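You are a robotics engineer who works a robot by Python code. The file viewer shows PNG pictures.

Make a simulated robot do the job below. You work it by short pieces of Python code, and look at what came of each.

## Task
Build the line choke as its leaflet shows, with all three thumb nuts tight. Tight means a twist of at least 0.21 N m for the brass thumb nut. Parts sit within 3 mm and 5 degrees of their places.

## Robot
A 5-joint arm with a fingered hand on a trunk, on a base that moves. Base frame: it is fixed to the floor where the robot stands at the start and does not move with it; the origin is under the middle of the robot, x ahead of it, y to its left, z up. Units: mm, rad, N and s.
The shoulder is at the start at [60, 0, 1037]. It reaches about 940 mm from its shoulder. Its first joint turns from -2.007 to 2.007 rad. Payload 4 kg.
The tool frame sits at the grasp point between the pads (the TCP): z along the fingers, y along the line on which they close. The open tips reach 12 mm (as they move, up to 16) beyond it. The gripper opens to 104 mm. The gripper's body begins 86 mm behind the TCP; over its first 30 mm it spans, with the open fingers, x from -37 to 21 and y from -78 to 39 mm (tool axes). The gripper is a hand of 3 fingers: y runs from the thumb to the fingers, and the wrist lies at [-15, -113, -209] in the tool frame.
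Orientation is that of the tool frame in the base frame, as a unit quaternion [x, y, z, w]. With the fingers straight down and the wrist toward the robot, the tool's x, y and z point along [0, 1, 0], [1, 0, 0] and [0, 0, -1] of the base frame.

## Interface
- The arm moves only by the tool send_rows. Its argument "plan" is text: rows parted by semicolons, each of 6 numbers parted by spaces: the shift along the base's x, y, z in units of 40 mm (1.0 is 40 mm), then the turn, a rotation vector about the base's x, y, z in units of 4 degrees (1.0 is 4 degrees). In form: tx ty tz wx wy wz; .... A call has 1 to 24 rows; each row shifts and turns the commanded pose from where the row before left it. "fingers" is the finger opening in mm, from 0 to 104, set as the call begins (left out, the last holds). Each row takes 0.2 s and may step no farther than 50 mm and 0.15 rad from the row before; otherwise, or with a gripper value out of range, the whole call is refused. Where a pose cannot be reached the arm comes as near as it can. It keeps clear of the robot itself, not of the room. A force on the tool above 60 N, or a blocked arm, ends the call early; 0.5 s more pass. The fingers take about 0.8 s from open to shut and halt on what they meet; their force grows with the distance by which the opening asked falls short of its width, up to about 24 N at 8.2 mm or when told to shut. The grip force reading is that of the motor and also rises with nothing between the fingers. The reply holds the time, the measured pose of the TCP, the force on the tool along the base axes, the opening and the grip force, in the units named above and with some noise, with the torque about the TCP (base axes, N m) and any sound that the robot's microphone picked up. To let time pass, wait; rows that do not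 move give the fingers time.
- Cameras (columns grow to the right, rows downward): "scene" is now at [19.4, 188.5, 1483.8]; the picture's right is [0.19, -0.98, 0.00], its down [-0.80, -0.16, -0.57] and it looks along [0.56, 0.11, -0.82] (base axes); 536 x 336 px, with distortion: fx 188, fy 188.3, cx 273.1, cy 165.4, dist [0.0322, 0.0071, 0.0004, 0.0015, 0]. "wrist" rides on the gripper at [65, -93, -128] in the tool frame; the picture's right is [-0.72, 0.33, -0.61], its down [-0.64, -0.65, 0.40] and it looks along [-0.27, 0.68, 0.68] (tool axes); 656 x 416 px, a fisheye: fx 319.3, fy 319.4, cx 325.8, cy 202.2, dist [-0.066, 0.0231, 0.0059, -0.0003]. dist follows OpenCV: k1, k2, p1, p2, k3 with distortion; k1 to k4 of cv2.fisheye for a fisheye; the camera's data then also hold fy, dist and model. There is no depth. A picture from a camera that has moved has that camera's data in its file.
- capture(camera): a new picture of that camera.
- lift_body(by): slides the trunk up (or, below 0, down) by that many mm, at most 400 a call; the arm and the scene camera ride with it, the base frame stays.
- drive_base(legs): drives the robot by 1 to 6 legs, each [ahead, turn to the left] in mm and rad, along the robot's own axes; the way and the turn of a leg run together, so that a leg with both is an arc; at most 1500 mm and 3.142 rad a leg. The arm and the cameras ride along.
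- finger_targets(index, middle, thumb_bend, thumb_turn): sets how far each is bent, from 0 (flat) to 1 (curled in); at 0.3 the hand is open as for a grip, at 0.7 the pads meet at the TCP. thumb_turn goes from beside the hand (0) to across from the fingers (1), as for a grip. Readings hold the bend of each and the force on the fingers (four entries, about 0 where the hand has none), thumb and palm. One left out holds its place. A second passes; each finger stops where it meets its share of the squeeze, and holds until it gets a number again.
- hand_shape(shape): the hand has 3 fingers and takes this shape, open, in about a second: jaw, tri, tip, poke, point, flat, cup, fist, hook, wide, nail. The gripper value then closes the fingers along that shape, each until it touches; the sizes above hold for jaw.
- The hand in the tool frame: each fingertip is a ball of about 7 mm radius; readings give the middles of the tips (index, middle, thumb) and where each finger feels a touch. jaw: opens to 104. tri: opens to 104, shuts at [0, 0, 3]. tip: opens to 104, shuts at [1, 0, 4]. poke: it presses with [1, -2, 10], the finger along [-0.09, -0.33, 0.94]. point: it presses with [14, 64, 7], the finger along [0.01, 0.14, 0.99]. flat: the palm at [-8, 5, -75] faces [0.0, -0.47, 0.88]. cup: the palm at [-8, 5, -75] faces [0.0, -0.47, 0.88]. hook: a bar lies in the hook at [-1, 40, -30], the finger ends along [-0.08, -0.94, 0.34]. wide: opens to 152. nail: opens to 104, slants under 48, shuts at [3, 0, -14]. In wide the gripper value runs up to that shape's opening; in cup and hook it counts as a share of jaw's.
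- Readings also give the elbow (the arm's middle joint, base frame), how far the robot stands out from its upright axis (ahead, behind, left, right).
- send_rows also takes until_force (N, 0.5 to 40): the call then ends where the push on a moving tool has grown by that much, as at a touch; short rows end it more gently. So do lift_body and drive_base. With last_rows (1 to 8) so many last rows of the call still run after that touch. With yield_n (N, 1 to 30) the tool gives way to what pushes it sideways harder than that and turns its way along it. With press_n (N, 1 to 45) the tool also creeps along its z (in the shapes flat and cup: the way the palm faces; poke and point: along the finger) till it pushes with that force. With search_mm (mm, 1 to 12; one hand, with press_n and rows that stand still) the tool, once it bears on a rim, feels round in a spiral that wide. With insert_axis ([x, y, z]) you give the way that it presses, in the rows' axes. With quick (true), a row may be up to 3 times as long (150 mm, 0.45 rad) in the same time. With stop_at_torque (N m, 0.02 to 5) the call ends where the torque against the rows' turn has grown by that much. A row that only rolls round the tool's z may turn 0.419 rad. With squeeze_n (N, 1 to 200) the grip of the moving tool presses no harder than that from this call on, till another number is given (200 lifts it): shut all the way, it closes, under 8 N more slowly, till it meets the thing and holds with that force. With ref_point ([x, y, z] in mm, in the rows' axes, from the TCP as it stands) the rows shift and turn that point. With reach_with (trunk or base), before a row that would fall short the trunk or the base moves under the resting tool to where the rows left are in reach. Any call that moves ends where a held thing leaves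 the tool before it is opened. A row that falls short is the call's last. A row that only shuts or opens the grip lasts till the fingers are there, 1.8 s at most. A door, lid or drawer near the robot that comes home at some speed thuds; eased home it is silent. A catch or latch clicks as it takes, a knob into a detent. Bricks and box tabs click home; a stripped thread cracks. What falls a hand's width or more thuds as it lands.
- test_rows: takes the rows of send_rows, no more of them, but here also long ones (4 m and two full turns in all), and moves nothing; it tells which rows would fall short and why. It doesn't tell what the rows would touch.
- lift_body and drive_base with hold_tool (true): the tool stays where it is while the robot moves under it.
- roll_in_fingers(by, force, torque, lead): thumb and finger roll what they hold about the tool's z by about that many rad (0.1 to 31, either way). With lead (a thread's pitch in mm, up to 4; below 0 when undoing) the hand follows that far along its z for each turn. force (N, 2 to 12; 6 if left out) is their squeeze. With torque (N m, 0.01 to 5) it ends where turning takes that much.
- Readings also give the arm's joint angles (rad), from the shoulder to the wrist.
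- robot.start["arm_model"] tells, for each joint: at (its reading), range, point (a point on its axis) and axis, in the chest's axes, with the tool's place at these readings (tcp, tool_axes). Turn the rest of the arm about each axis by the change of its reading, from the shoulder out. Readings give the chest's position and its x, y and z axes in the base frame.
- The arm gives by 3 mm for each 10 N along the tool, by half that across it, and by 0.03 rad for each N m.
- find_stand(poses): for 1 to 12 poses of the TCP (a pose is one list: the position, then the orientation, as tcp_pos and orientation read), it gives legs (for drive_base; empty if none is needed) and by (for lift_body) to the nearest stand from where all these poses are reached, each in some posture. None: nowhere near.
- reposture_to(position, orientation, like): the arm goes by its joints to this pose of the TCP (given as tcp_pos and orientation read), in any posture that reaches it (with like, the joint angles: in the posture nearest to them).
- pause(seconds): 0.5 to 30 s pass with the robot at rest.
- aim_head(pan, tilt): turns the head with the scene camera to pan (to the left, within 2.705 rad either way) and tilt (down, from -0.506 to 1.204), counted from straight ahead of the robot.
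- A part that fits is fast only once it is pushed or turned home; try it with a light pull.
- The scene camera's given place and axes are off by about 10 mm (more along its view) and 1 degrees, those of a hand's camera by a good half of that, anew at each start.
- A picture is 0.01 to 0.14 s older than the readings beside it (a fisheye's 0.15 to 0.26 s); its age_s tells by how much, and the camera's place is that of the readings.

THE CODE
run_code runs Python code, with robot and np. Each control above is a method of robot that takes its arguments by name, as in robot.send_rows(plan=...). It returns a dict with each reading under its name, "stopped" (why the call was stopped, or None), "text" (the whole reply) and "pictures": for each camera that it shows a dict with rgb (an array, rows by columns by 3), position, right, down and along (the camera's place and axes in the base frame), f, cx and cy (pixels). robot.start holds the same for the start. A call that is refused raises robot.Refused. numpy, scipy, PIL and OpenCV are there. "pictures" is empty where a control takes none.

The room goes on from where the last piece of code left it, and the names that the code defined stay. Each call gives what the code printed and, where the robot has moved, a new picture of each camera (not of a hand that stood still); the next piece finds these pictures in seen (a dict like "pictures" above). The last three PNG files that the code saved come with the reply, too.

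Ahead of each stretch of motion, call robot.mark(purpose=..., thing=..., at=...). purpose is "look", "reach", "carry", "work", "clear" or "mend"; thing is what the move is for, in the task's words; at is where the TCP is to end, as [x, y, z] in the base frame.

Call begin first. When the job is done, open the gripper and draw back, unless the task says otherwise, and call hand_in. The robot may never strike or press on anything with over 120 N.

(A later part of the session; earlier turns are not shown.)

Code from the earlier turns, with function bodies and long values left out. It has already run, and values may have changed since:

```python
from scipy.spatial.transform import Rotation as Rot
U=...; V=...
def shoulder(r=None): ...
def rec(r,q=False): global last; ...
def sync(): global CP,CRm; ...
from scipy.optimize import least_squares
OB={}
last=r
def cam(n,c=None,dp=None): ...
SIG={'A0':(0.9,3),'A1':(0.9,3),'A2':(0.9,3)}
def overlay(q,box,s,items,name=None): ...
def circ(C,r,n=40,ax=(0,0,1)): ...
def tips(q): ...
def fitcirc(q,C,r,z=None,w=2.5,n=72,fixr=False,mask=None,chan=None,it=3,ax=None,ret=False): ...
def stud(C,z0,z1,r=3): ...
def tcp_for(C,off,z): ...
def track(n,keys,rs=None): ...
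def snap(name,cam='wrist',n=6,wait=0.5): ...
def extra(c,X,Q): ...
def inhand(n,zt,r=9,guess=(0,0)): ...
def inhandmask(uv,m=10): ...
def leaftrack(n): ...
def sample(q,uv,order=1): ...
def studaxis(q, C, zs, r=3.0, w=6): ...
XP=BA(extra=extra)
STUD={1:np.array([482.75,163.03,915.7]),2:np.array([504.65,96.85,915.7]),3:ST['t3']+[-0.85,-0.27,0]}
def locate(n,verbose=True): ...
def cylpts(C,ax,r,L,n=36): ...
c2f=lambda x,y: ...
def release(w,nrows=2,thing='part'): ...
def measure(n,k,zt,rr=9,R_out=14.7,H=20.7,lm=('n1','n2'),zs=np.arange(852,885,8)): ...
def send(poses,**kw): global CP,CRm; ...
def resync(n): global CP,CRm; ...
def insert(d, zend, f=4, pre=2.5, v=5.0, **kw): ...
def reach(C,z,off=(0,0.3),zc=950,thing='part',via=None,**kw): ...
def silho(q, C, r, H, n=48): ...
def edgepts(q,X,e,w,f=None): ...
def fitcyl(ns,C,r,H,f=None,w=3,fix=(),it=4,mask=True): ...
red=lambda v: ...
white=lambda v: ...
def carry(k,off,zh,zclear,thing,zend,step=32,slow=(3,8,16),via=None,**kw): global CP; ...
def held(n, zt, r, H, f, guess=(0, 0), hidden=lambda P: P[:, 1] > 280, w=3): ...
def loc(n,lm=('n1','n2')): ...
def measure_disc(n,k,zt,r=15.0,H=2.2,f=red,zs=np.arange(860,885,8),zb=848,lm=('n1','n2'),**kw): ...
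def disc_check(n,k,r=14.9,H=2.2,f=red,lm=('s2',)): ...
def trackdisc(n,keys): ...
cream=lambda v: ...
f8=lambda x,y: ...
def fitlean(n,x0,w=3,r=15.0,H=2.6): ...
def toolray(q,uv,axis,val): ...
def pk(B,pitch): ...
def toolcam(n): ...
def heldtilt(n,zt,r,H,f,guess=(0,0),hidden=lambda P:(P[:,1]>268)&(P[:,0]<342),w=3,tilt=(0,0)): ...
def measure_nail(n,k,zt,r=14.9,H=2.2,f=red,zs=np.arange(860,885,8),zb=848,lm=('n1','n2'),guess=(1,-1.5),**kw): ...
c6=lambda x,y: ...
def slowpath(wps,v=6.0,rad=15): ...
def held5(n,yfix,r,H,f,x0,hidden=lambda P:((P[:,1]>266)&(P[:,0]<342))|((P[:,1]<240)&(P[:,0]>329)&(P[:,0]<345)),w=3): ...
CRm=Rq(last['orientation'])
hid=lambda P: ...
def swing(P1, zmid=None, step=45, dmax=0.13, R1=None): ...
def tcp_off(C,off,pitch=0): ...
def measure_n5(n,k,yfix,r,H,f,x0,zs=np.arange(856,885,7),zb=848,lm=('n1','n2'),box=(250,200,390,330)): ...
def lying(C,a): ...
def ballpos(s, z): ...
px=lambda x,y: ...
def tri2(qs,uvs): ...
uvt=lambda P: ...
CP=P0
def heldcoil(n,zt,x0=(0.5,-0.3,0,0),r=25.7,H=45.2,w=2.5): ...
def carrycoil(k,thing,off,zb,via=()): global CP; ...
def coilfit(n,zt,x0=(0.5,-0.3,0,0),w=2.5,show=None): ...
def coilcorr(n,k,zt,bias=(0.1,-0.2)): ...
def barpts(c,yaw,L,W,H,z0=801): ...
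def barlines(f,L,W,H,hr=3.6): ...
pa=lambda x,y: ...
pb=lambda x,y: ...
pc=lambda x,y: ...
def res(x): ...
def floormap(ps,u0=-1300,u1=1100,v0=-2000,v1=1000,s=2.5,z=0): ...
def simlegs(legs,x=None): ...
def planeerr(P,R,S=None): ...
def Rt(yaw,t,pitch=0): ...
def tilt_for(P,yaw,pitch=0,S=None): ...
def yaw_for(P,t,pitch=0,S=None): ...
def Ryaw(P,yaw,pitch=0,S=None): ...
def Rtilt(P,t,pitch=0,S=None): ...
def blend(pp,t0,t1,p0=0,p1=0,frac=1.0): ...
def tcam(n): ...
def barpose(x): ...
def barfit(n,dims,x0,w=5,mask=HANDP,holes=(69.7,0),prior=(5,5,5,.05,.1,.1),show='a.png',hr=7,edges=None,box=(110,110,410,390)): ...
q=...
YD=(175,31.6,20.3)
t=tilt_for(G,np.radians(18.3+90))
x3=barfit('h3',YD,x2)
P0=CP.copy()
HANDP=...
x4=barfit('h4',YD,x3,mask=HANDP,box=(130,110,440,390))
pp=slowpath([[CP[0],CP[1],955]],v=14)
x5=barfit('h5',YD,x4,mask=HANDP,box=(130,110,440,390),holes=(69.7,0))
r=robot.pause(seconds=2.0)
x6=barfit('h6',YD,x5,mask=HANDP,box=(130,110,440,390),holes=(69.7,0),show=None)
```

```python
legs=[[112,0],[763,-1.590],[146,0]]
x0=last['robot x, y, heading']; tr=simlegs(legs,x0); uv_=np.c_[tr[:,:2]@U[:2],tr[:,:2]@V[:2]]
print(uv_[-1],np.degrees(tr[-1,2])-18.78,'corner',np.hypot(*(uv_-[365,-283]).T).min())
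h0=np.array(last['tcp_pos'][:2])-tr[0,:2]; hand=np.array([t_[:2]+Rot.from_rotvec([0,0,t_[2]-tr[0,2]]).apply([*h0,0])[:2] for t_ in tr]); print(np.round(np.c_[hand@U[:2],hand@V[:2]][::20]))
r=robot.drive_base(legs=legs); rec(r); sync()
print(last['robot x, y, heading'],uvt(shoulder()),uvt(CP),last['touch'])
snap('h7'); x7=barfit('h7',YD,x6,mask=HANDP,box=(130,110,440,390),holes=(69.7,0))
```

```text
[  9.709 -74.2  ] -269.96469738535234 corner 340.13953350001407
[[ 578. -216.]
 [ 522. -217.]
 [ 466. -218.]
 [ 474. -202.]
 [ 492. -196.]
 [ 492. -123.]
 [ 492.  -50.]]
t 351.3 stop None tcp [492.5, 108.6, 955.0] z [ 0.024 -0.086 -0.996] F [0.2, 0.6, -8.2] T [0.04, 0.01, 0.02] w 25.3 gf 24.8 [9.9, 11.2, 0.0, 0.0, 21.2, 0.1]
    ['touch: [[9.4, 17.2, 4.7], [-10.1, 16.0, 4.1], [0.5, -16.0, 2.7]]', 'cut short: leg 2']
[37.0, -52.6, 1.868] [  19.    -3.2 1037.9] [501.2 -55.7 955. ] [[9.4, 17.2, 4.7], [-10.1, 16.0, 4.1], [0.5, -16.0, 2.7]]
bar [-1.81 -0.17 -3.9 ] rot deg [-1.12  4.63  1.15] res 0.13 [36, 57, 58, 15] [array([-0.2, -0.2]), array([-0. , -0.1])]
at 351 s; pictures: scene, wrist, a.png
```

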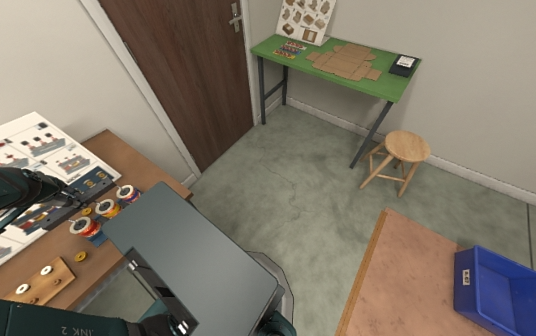

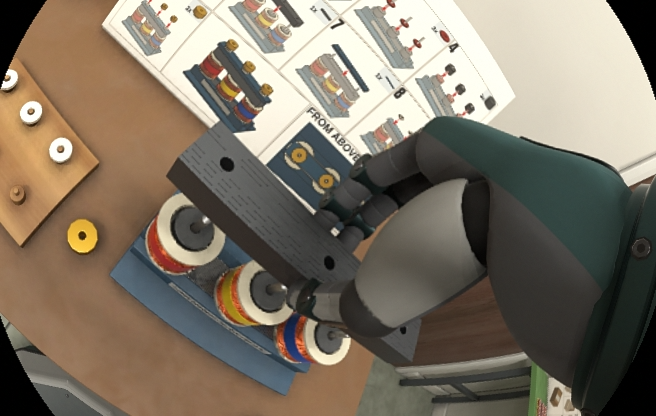

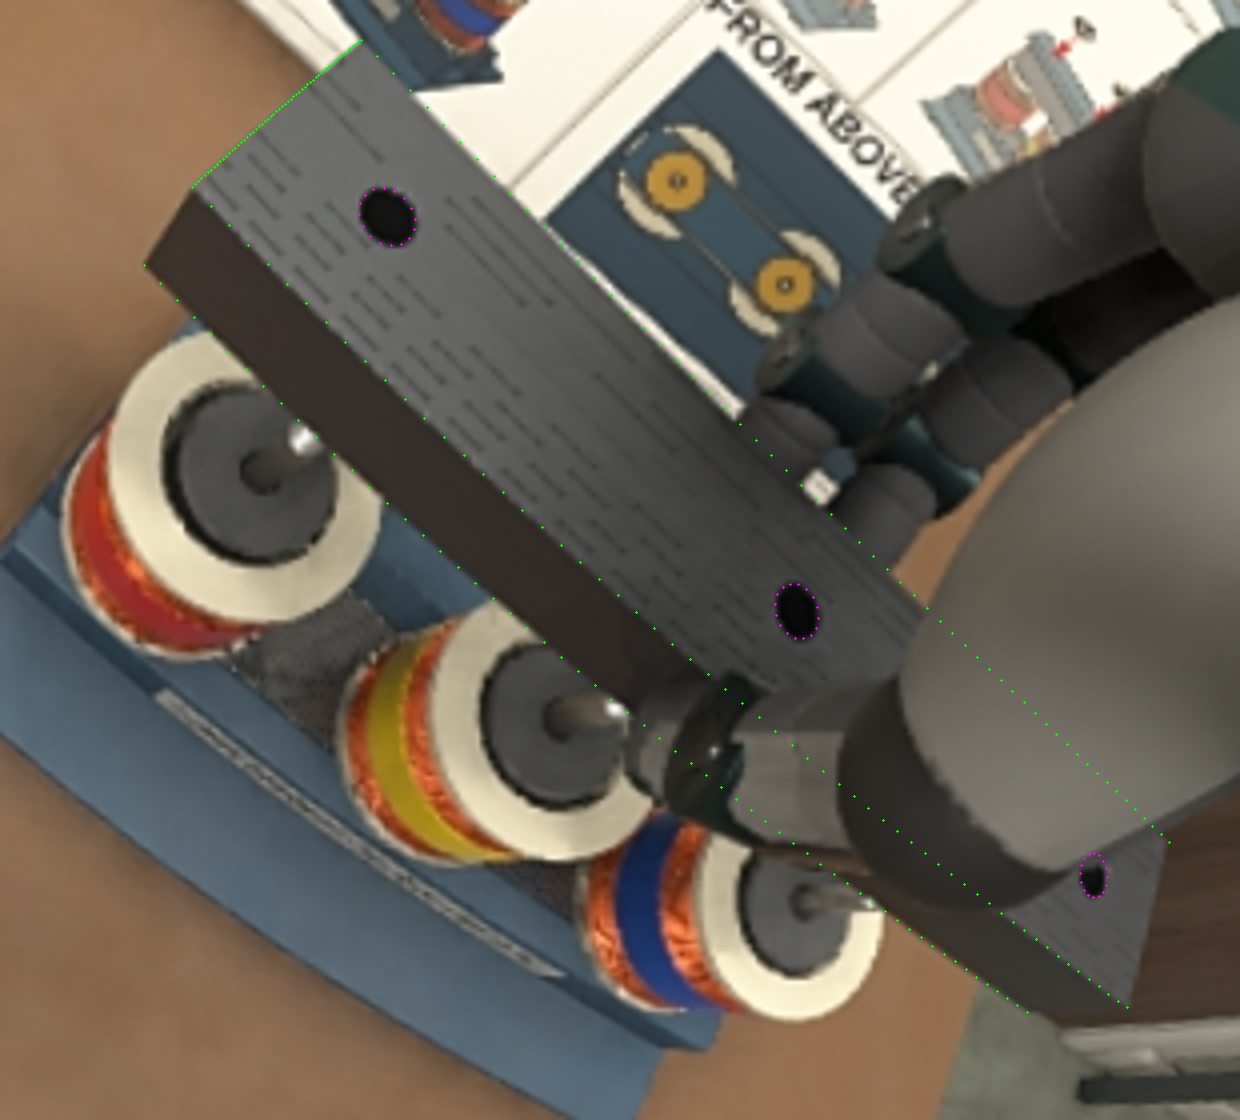

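```python
SIG['h7']=(2.0,4.0)
for k in ('yh0','yh1','yh2'): XP.pop(k,None); OB.pop(k,None)
print(leaftrack('h7')); track('h7',['n2','w1','w2','w3']); q=locate('h7')
for k in STUD:
    C2,r2,inl=fitcirc(q,np.r_[STUD[k][:2],873.4],25.8,w=2); print(k,C2[:2]-STUD[k][:2],r2,inl)
def barworld(n,x,H):
    q=cam(n); f=barpose(x); return np.array([q['P']+q['R']@f(s,0,H) for s in (69.7,0,-69.7)])
def barreport(n,x,H):
    B=barworld(n,x,H); S=np.array([STUD[k] for k in (1,2,3)]); D=S-B
    print('to go (u,v,z):',[uvt(d_).tolist() for d_ in D]); return D
D=barreport('h7',x7,20.3)
overlay(q,(130,170,400,390),4,sum([stud(STUD[k],873.6,915.7) for k in STUD],[])+[(circ(np.r_[STUD[k][:2],873.6],14.7),(0,255,0)) for k in STUD],'a.png')
def solvebar(x,H,z,dyaw=0,dxy=(0,0),roll=0):
    # tool pose that puts the bar's bottom middle hole over stud 2 with the stud row's heading
    Rb=Rot.from_rotvec(x[3:6]).as_matrix(); pb_=barpose(x)(0,0,H); sl=np.arctan2(*(STUD[1]-STUD[3])[1::-1])+dyaw
    def pose(v):
        R=Rt(v[0],v[1],v[2]); return np.r_[STUD[2][:2]+dxy,z]-R@pb_,R
    def res(v):
        P,R=pose(v); a=R@Rb[:,0]; b=R@Rb[:,1]
        return [planeerr(P,R),np.sin(np.arctan2(a[1],a[0])-sl),b[2]-roll]
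    s=least_squares(res,[sl-np.pi/2,-0.08,0]); P,R=pose(s.x)
    print('yaw,tilt,pitch',np.degrees(s.x),'bar slope deg (left end up +)',np.degrees((R@Rb[:,0])[2])); return P,R,s.x
P_,R_,v_=solvebar(x7,20.3,920)
```

```text
84
code10:12: RuntimeWarning: invalid value encountered in scalar divide
  uv=uv+[(m*X).sum()/m.sum(),(m*Y).sum()/m.sum()]
Traceback (most recent call last):
  File "code156", line 3, in <module>
    print(leaftrack('h7')); track('h7',['n2','w1','w2','w3']); q=locate('h7')
                                                                 ~~~~~~^^^^^^
  File "code26", line 17, in locate
    s=least_squares(res,np.zeros(6)); DP[n]=s.x
ValueError: Residuals are not finite in the initial point.
at 351 s; pictures: none, as the robot has not moved
```

```python
OB['w1'].pop('h7',None); q=locate('h7')
for k in STUD:
    C2,r2,inl=fitcirc(q,np.r_[STUD[k][:2],873.4],25.8,w=2); print(k,C2[:2]-STUD[k][:2],r2,inl)
def barworld(n,x,H):
    q=cam(n); f=barpose(x); return np.array([q['P']+q['R']@f(s,0,H) for s in (69.7,0,-69.7)])
def barreport(n,x,H):
    B=barworld(n,x,H); S=np.array([STUD[k] for k in (1,2,3)]); D=S-B
    print('to go (u,v,z):',[uvt(d_).tolist() for d_ in D]); return D
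D=barreport('h7',x7,20.3)
overlay(q,(130,170,400,390),4,sum([stud(STUD[k],873.6,915.7) for k in STUD],[])+[(circ(np.r_[STUD[k][:2],873.6],14.7),(0,255,0)) for k in STUD],'a.png')
def solvebar(x,H,z,dyaw=0,dxy=(0,0),roll=0):
    # tool pose that puts the bar's bottom middle hole over stud 2 with the stud row's heading
    Rb=Rot.from_rotvec(x[3:6]).as_matrix(); pb_=barpose(x)(0,0,H); sl=np.arctan2(*(STUD[1]-STUD[3])[1::-1])+dyaw
    def pose(v):
        R=Rt(v[0],v[1],v[2]); return np.r_[STUD[2][:2]+dxy,z]-R@pb_,R
    def res(v):
        P,R=pose(v); a=R@Rb[:,0]; b=R@Rb[:,1]
        return [planeerr(P,R),np.sin(np.arctan2(a[1],a[0])-sl),b[2]-roll]
    s=least_squares(res,[sl-np.pi/2,-0.08,0]); P,R=pose(s.x)
    print('yaw,tilt,pitch',np.degrees(s.x),'bar slope deg (left end up +)',np.degrees((R@Rb[:,0])[2])); return P,R,s.x
P_,R_,v_=solvebar(x7,20.3,920)
```

```text
h7 87 dp [ 0.122  0.703 -0.315  1.714 -0.093  4.242] rms 0.23108698573463674
1 [-1.753  0.868] 25.96400726774179 45
2 [ 0.676 -1.649] 26.020631157839308 41
3 [-0.341  0.082] 25.776059707483036 34
to go (u,v,z): [[6.6, -14.5, -22.6], [8.0, -14.6, -23.1], [9.3, -14.6, -23.6]]
yaw,tilt,pitch [19.318 -6.697  1.209] bar slope deg (left end up +) -2.077438579166651
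at 351 s; pictures: a.png
```

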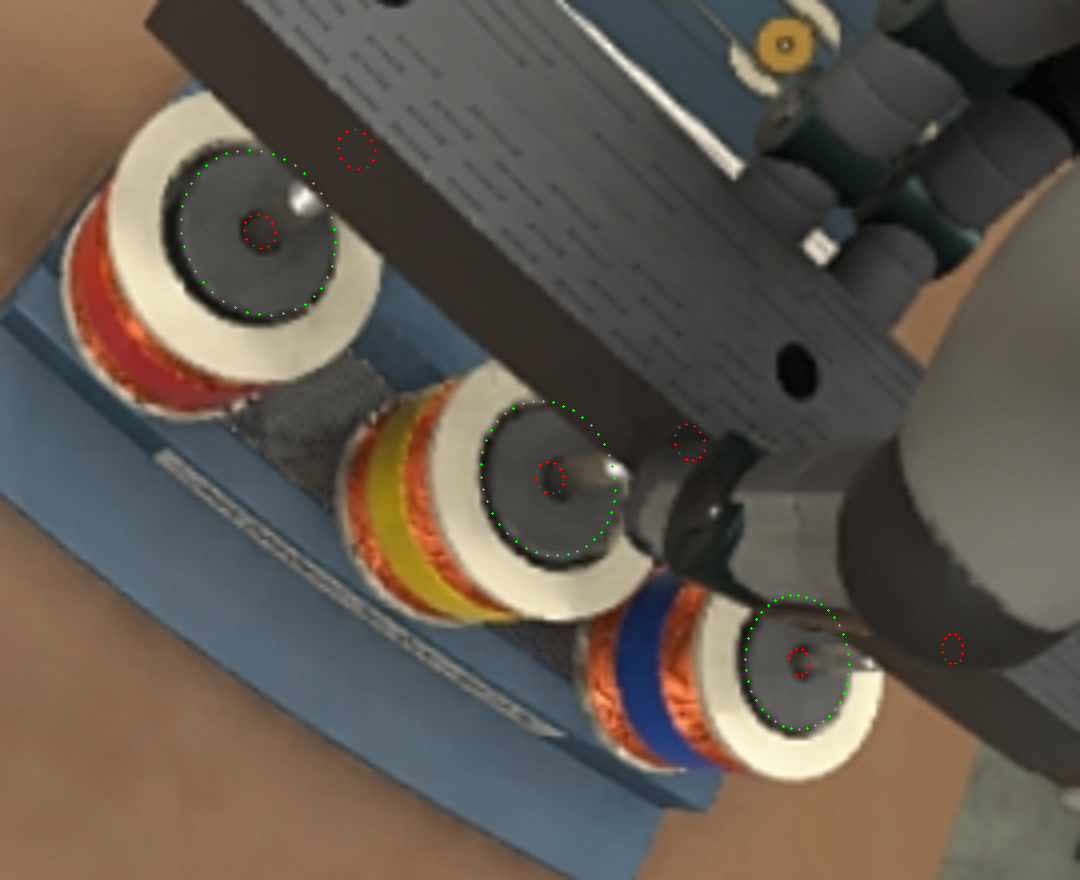

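```python
resync('h7') if False else None
print(CP,q['P'],planeerr(CP,CRm))
P_,R_,v_=solvebar(x7,20.3,922.5,dyaw=-0.004)
G=CP+(P_-q['P']); robot.mark(purpose='carry',thing='yoke bar',at=[G[0],G[1],891])
pp=slowpath([G+[0,0,6],G],v=7,rad=5); n=len(pp)
t0=np.radians(-5)
r=send([(p,Rtilt(p,t0+(v_[1]-t0)*(i+1)/n,0.7*v_[2]*(i+1)/n)) for i,p in enumerate(pp)])
TT,PP=v_[1],0.7*v_[2]
SIG['h8']=(1.5,4.0); q=loc('h8',('n2','w2','w3')); x8=barfit('h8',YD,x7,mask=HANDP,box=(130,110,440,390),holes=(69.7,0),show=None)
D=barreport('h8',x8,20.3)
overlay(q,(130,130,430,380),4,sum([stud(STUD[k],873.6,915.7) for k in STUD],[])+[(circ(np.r_[STUD[k][:2],873.6],14.7),(0,255,0)) for k in STUD],'a.png')
```

```text
[492.5 108.6 955. ] [491.706 109.527 955.05 ] -0.0030298597920533662
yaw,tilt,pitch [19.092 -6.545  1.206] bar slope deg (left end up +) -1.9254846304990028
t 353.3 stop None tcp [504.0, 98.7, 939.0] z [ 0.024 -0.106 -0.994] F [-0.3, 0.8, -8.1] T [-0.01, -0.01, 0.0] w 25.3 gf 24.3 [9.9, 11.1, 0.1, 0.1, 21.2, 0.0]
    ['touch: [[9.1, 17.4, 3.9], [-10.4, 16.3, 4.2], [-0.1, -15.3, 3.2]]', "joints allow a turn about the tool's z of: [0.0, 0.0]"]
h8 71 dp [ 1.38  -0.003 -0.297 -0.689 -0.082  0.109] rms 0.21477906180994588
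bar [-1.75 -0.27 -3.95] rot deg [-1.03  4.65  1.23] res 0.14 [36, 57, 58, 15] [array([-0.2, -0.3]), array([-0. , -0.1])]
to go (u,v,z): [[-2.3, -0.2, -4.6], [-1.2, -0.3, -6.7], [-0.1, -0.4, -8.8]]
at 353 s; pictures: scene, wrist, a.png
```

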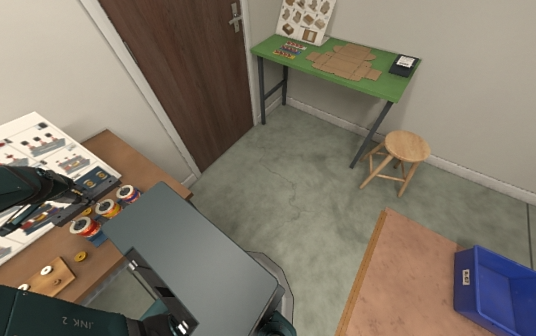

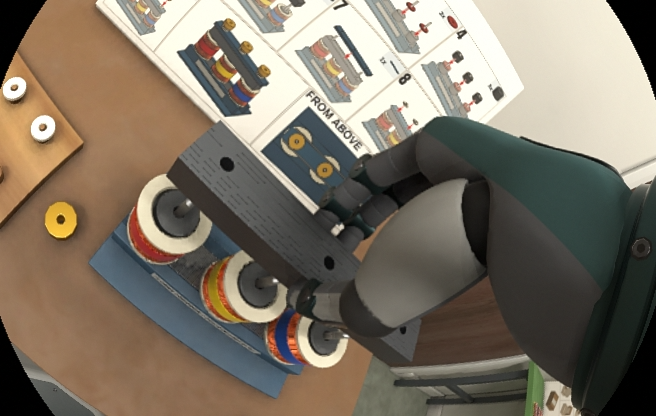

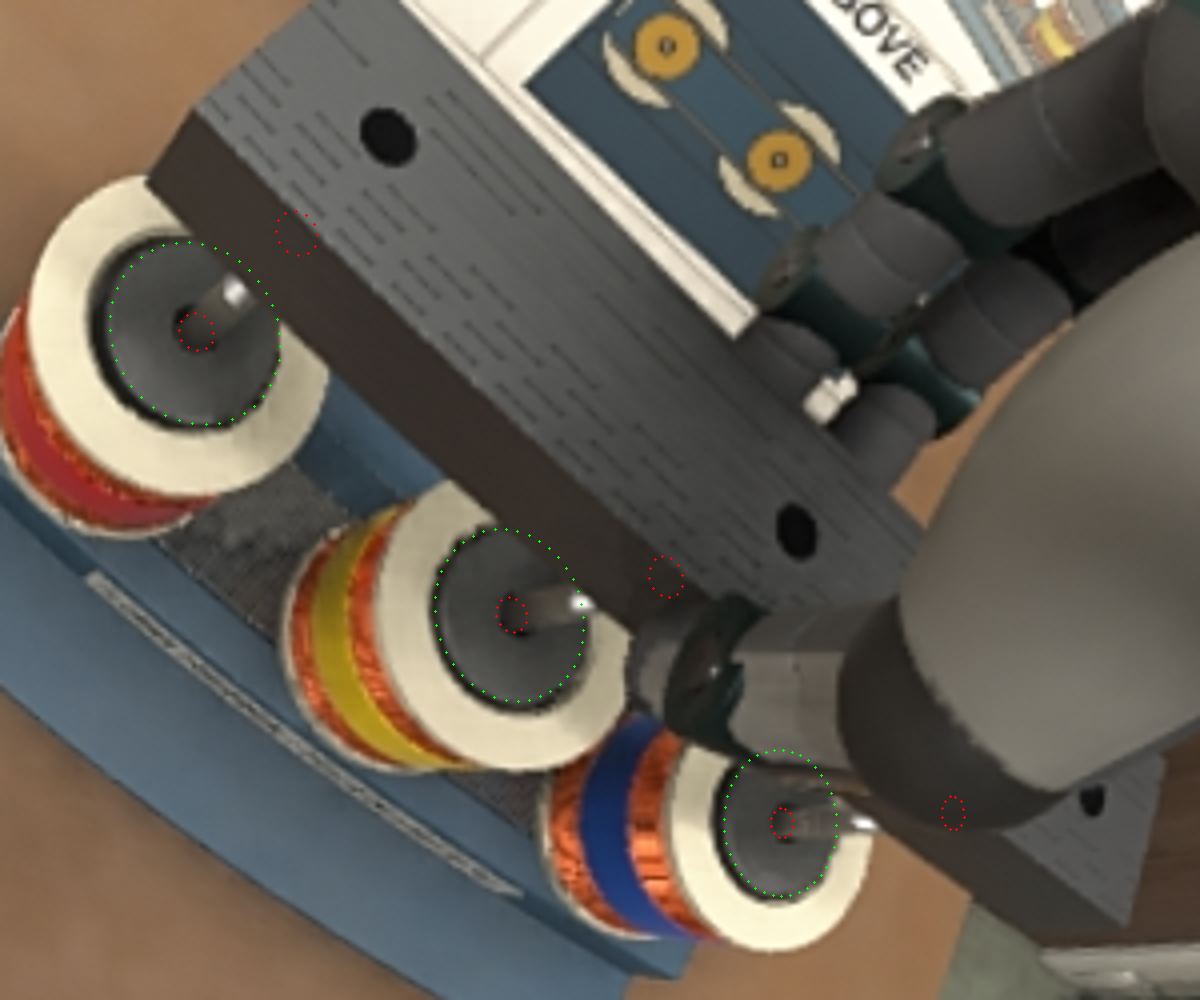

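```python
def barmove(D,dz,rows,f=2.5,gain=1.0,pivot=None):
    # correct heading by the tilt, and position by a shift, then sink
    global TT
    B=np.array([STUD[k] for k in (1,2,3)])-D
    dyaw=np.arctan2(*(STUD[1]-STUD[3])[1::-1])-np.arctan2(*(B[0]-B[2])[1::-1]); dyaw*=gain
    t1=TT-dyaw/1.30; R0=Rtilt(CP,TT,PP); R1=Rtilt(CP,t1,PP)
    a=CP+np.r_[D[1][:2]*gain,0]-(R1-R0)@BOT*[1,1,0]
    print('dyaw',np.degrees(dyaw),'tilt',np.degrees(t1),'shift',a-CP); TT=t1
    pp=[a+[0,0,-z] for z in rows]
    return send([(p,Rtilt(p,TT,PP)) for p in pp],**({'until_force':f} if f else {}))
BOT=barpose(x8)(0,0,20.3)
r=barmove(D,0,(1,2,2,3.5,5,6.5))
SIG['h9']=(1.5,4.0); q=loc('h9',('n2','w2','w3')); x9=barfit('h9',YD,x8,mask=HANDP,box=(130,110,440,390),holes=(69.7,0),show=None)
D=barreport('h9',x9,20.3)
overlay(q,(130,130,430,380),4,sum([stud(STUD[k],873.6,915.7) for k in STUD],[])+[(circ(np.r_[STUD[k][:2],873.6],14.7),(0,255,0)) for k in STUD],'a.png')
```

```text
dyaw 0.9130437358169148 tilt -7.24773996926812 shift [-1.104 -0.479  0.   ]
t 355.0 stop None tcp [502.4, 96.8, 932.5] z [ 0.03  -0.124 -0.992] F [-0.4, 0.3, -6.9] T [0.05, -0.02, 0.01] w 25.3 gf 24.1 [11.2, 10.5, 0.0, 0.0, 21.5, 0.0]
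    ['touch: [[8.2, 16.6, 4.1], [-9.2, 15.9, 4.1], [0.6, -15.9, 3.0]]', "joints allow a turn about the tool's z of: [0.0, 0.0]"]
h9 75 dp [ 0.147  0.069  0.9    3.043 -2.104  5.974] rms 0.26140409297660255
bar [-1.96 -0.41 -3.95] rot deg [-1.37  6.67  1.35] res 0.15 [35, 57, 57, 15] [array([-0.1, -0. ]), array([0.2, 0. ])]
to go (u,v,z): [[1.9, 1.1, -0.9], [1.4, 1.1, -1.5], [0.7, 1.1, -2.2]]
at 355 s; pictures: scene, wrist, a.png
```

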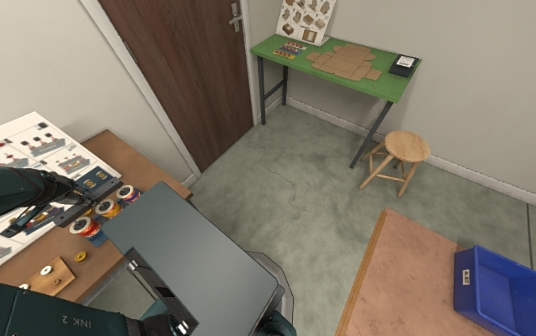

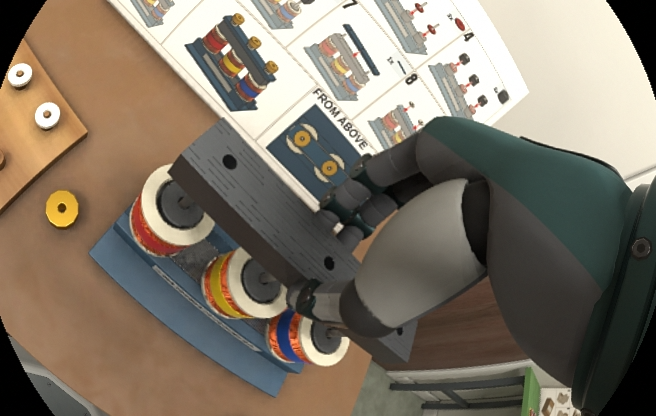

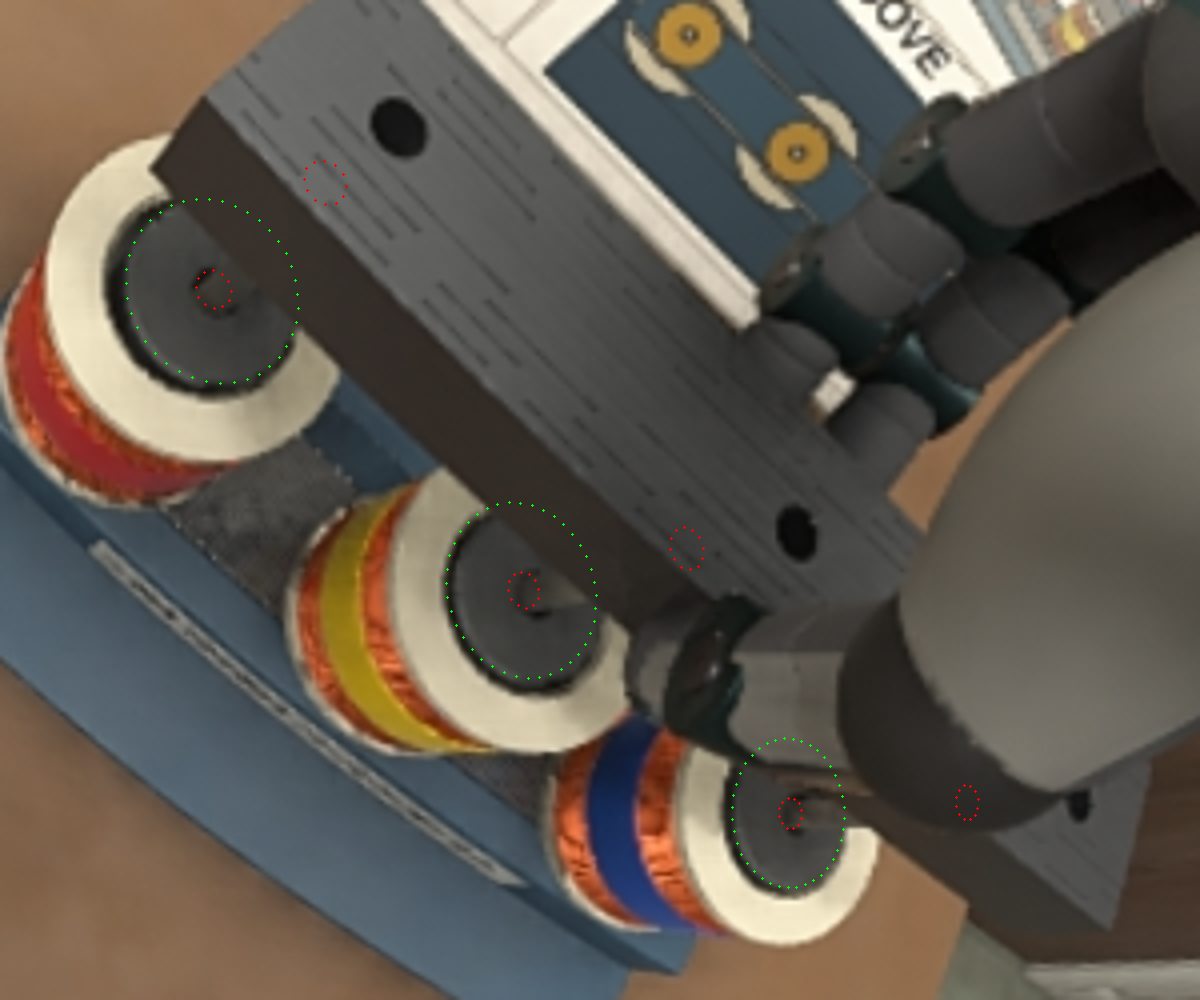

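```python
BOT=barpose(x9)(0,0,20.3)
r=barmove(D,0,(-0.5,-0.5,-0.3),f=0,gain=0.8)
def barlook(n,x0,dims=None,lm=('n2','w2','w3'),mask=None):
    dims=dims or YD
    SIG[n]=(1.5,4.0); q=loc(n,lm); x=barfit(n,dims,x0,mask=HANDP if mask is None else mask,holes=(69.7,0),show=None)
    D=barreport(n,x,dims[2]); print('P-CP',q['P']-CP)
    overlay(q,(130,110,430,380),4,sum([stud(STUD[k],873.6,915.7) for k in STUD],[])+[(circ(np.r_[STUD[k][:2],873.6],14.7),(0,255,0)) for k in STUD],'a.png')
    return x,D
x9,D=barlook('i0',x9)
```

```text
dyaw -0.4044496449055055 tilt -6.936624857802346 shift [0.807 1.109 0.   ]
t 355.8 stop None tcp [503.8, 98.7, 933.0] z [ 0.022 -0.118 -0.993] F [-0.7, -0.3, -8.2] T [0.06, 0.02, 0.0] w 25.3 gf 23.9 [11.3, 10.4, 0.0, 0.1, 21.6, 0.0]
    ['touch: [[8.6, 16.3, 3.6], [-9.2, 15.4, 3.6], [-0.5, -15.4, 3.2]]', "joints allow a turn about the tool's z of: [0.0, 0.0]"]
i0 73 dp [-0.09  -0.163 -0.529  3.815 -1.203  2.828] rms 0.2730544538227448
bar [-2.23 -1.49 -5.38] rot deg [-1.92  6.29  0.76] res 0.15 [36, 57, 58, 15] [array([ 0.2, -0.4]), array([1.6, 0.8])]
to go (u,v,z): [[2.1, 0.2, -1.9], [1.3, 0.2, -2.4], [0.4, 0.2, -3.0]]
P-CP [-0.725 -0.303  0.353]
at 356 s; pictures: scene, wrist, a.png
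```

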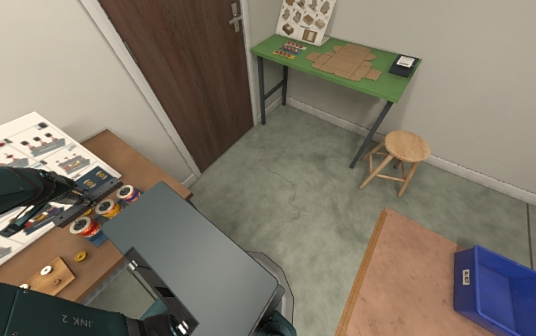

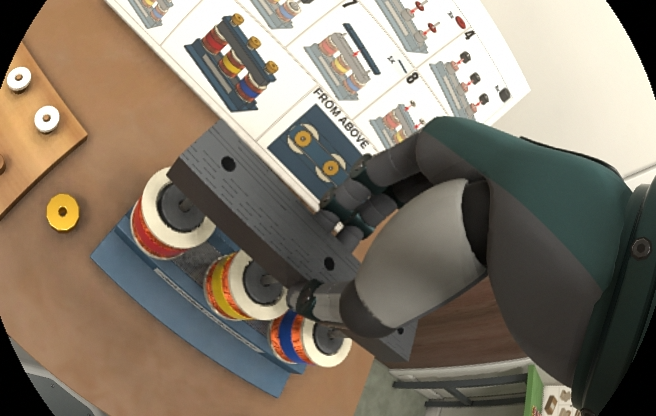

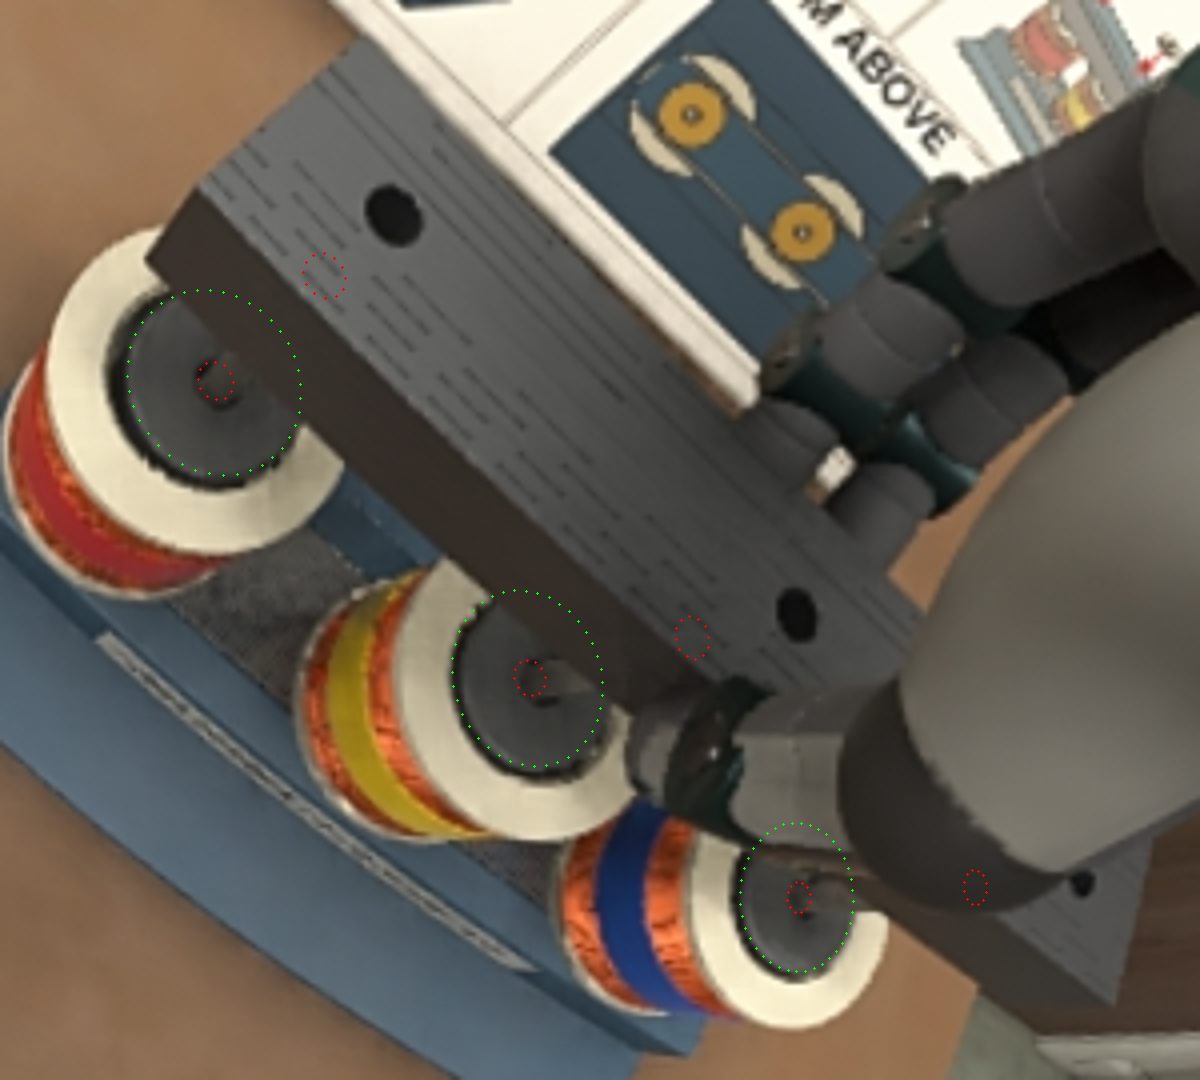

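```python
def yedges(L,W,H): return [((-L/2,-W/2,0),(L/2,-W/2,0)),((-L/2,-W/2,H),(L/2,-W/2,H)),((L/2,-W/2,0),(L/2,W/2,0)),((L/2,-W/2,0),(L/2,-W/2,H)),((-L/2,-W/2,0),(-L/2,-W/2,H))]
for n in ('h3','h7','h8','h9','i0'):
    x0=(x3 if n=='h3' else x8).copy(); 
    if n in('h9','i0'): x0[4]=np.radians(6.4)
    xx=barfit(n,YD,x0,mask=HANDP,holes=(69.7,0),edges=yedges(*YD),w=3,prior=(2,2,.5,.01,.1,.1),box=(130,110,440,390))
    if n!='h3': D=barreport(n,xx,20.3)
```

```text
bar [-1.61 -0.12 -5.35] rot deg [-0.77  3.14  0.35] res 0.1 [58, 57, 15, 10, 10] [array([-0.1, -0.1]), array([ 0.1, -0. ])]
bar [-1.73 -0.44 -4.35] rot deg [-1.17  4.01  1.53] res 0.11 [58, 58, 15, 10, 10] [array([-0.4, -0.3]), array([ 0.3, -0. ])]
to go (u,v,z): [[6.4, -14.4, -22.3], [8.3, -14.5, -23.5], [10.0, -14.5, -24.8]]
bar [-1.35 -1.1  -5.27] rot deg [-0.93  1.96  2.91] res 0.17 [59, 60, 15, 10, 10] [array([-1.2, -0.5]), array([0.5, 0. ])]
to go (u,v,z): [[-3.5, 0.4, -2.7], [-0.3, 0.1, -8.1], [2.8, -0.2, -13.5]]
bar [-1.93 -0.37 -3.86] rot deg [-1.2   6.46  1.49] res 0.12 [57, 58, 15, 10, 10] [array([-0.2, -0. ]), array([ 0.1, -0. ])]
to go (u,v,z): [[1.8, 1.2, -0.5], [1.4, 1.2, -1.4], [0.9, 1.1, -2.3]]
bar [-2.05 -0.61 -3.9 ] rot deg [-1.34  6.54  0.57] res 0.14 [56, 57, 15, 10, 9] [array([-0.2, -0.2]), array([0.1, 0. ])]
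to go (u,v,z): [[1.7, 0.1, -0.6], [0.7, 0.1, -0.9], [-0.4, 0.1, -1.2]]
at 356 s; pictures: a.png
```

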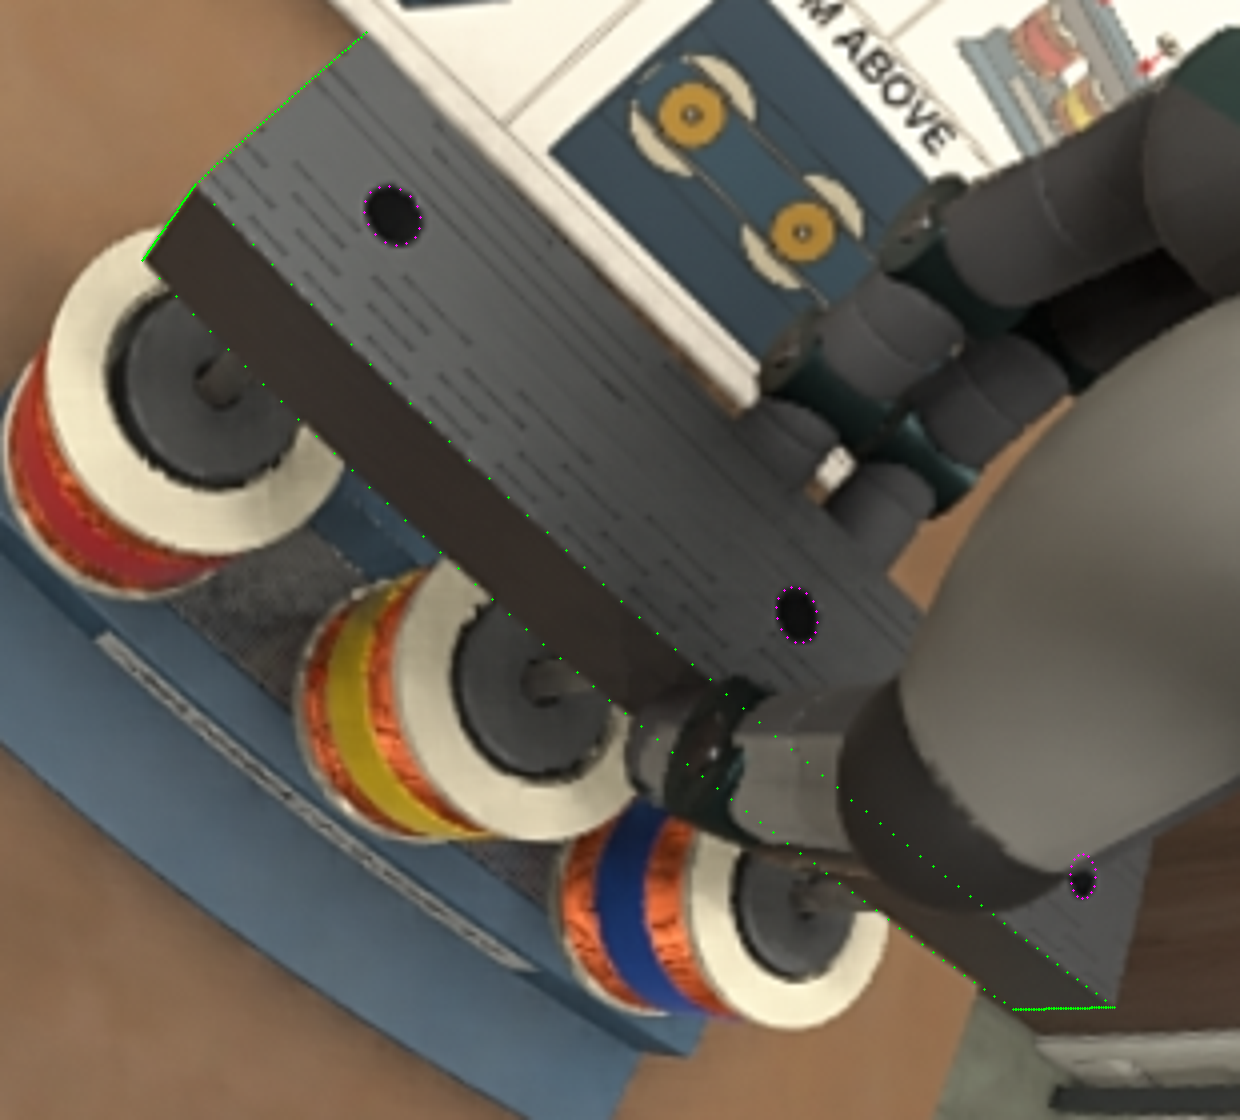

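```python
x9=xx.copy(); BOT=barpose(x9)(0,0,20.3)
r=barmove(D,0,(-1.0,-1.0,-0.8),f=0,gain=0.8)
def barlook(n,x0,dims=None,lm=('n2','w2','w3'),mask=None,edges=None):
    dims=dims or YD
    SIG[n]=(1.5,4.0); q=loc(n,lm); x=barfit(n,dims,x0,mask=HANDP if mask is None else mask,holes=(69.7,0),show=None,edges=edges or yedges(*dims),w=3.5,prior=(2,2,.5,.01,.1,.1))
    D=barreport(n,x,dims[2]); print('P-CP',q['P']-CP)
    overlay(q,(130,110,430,380),4,sum([stud(STUD[k],873.6,915.7) for k in STUD],[])+[(circ(np.r_[STUD[k][:2],873.6],14.7),(0,255,0)) for k in STUD],'a.png')
    return x,D
x9,D=barlook('i1',x9)
```

```text
dyaw -0.6859018010986517 tilt -6.409008087726461 shift [0.563 0.134 0.   ]
t 356.7 stop None tcp [503.3, 99.0, 933.8] z [ 0.024 -0.111 -0.994] F [0.1, 0.0, -7.2] T [0.06, 0.02, -0.01] w 25.3 gf 24.9 [10.8, 10.8, 0.0, 0.0, 21.6, 0.0]
    ['touch: [[8.9, 15.8, 3.5], [-8.3, 15.6, 2.5], [0.5, -15.8, 2.7]]', "joints allow a turn about the tool's z of: [0.0, 0.0]"]
i1 73 dp [ 0.996 -1.507 -0.914  1.887 -1.527  3.953] rms 0.25976474562612106
bar [-1.81 -0.86 -4.22] rot deg [-1.38  4.49  0.91] res 0.14 [57, 57, 15, 10, 9] [array([-0.5, -0.2]), array([0.1, 0. ])]
to go (u,v,z): [[0.3, 1.6, 0.5], [0.6, 1.6, -1.9], [0.7, 1.5, -4.3]]
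P-CP [-0.712 -1.39   0.24 ]
at 357 s; pictures: scene, wrist, a.png
```

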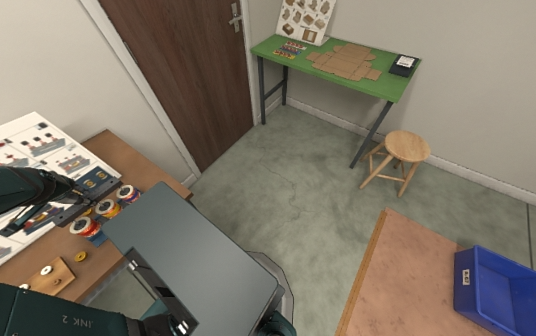

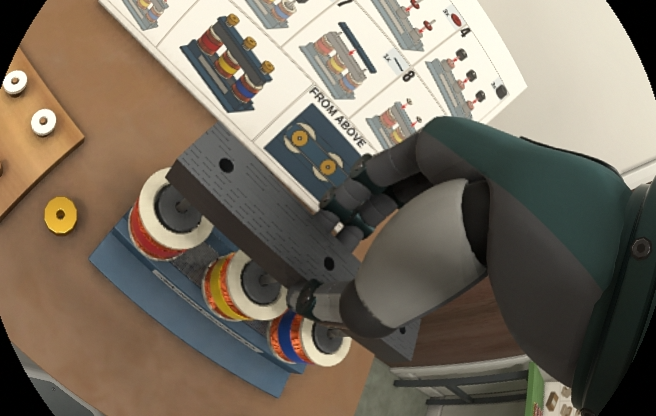

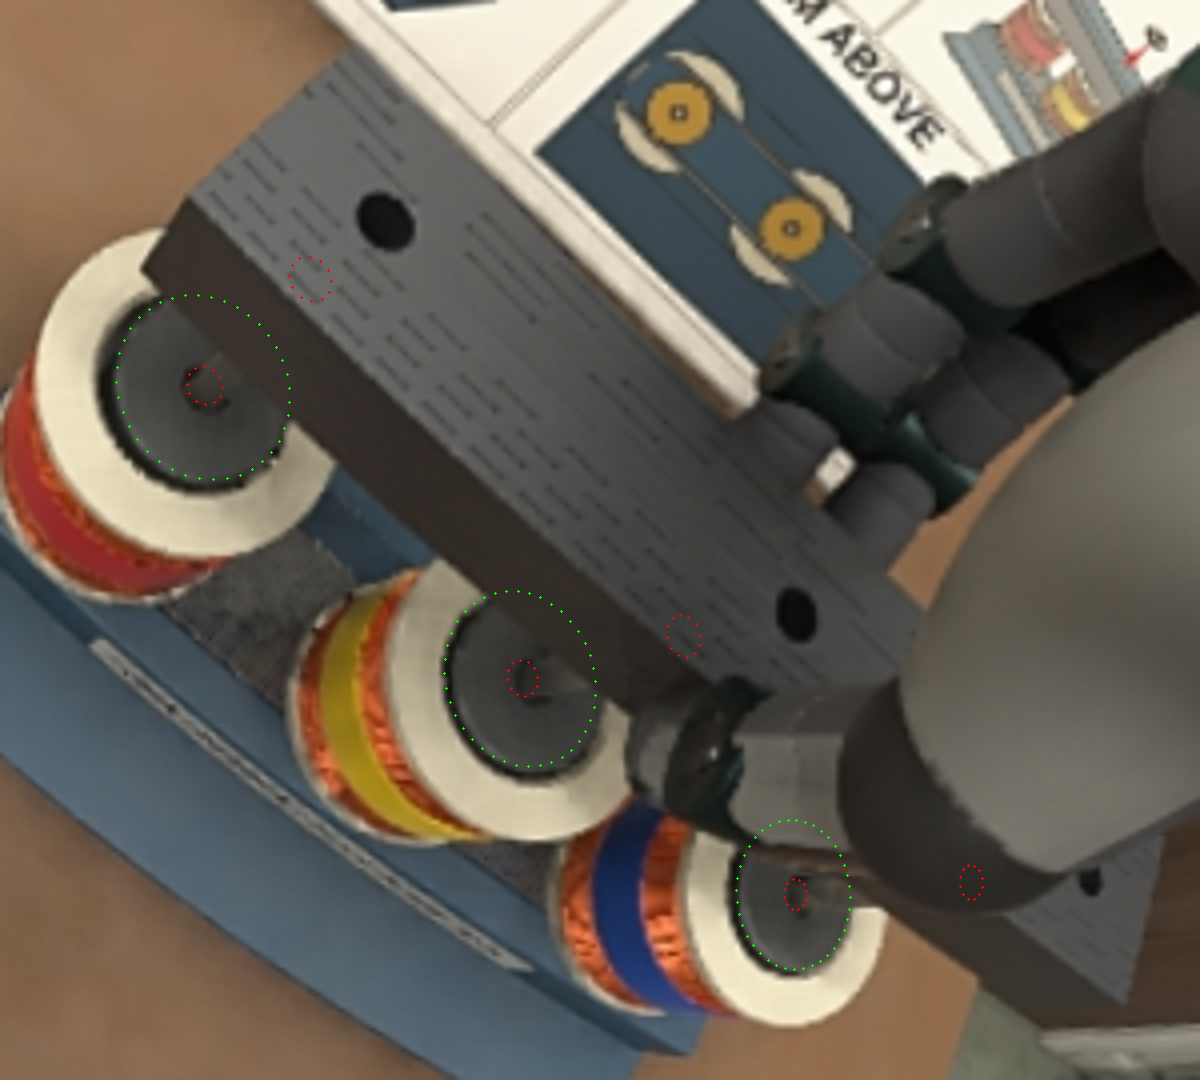

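```python
a=CP+0.3*np.r_[U[:2],0]+0.5*np.r_[V[:2],0]
pp=[a+[0,0,-z] for z in (1,2.5,4,5.5,7,9,11)]
r=send([(p,Rtilt(p,TT,PP)) for p in pp],until_force=4)
x9,D=barlook('i2',x9)
```

```text
t 358.4 stop None tcp [503.8, 98.8, 922.3] z [ 0.022 -0.109 -0.994] F [-0.1, -1.7, -7.5] T [0.03, 0.05, 0.02] w 25.3 gf 23.7 [10.7, 10.9, 0.0, 0.0, 21.6, 0.1]
    ['touch: [[8.9, 15.9, 2.1], [-9.4, 15.8, 2.7], [0.0, -15.9, 2.1]]', "joints allow a turn about the tool's z of: [0.0, 0.0]"]
i2 69 dp [ 0.401 -0.002  1.105 -0.201 -2.172  1.139] rms 0.2292088428529391
bar [-2.09 -0.68 -3.86] rot deg [-1.38  5.76  0.32] res 0.15 [56, 53, 15, 10, 6] [array([-0.2, -0.2]), array([0. , 0.2])]
to go (u,v,z): [[0.3, -0.7, 9.3], [0.1, -0.7, 8.4], [-0.3, -0.7, 7.5]]
P-CP [-1.18   0.213  1.292]
at 358 s; pictures: scene, wrist, a.png
```

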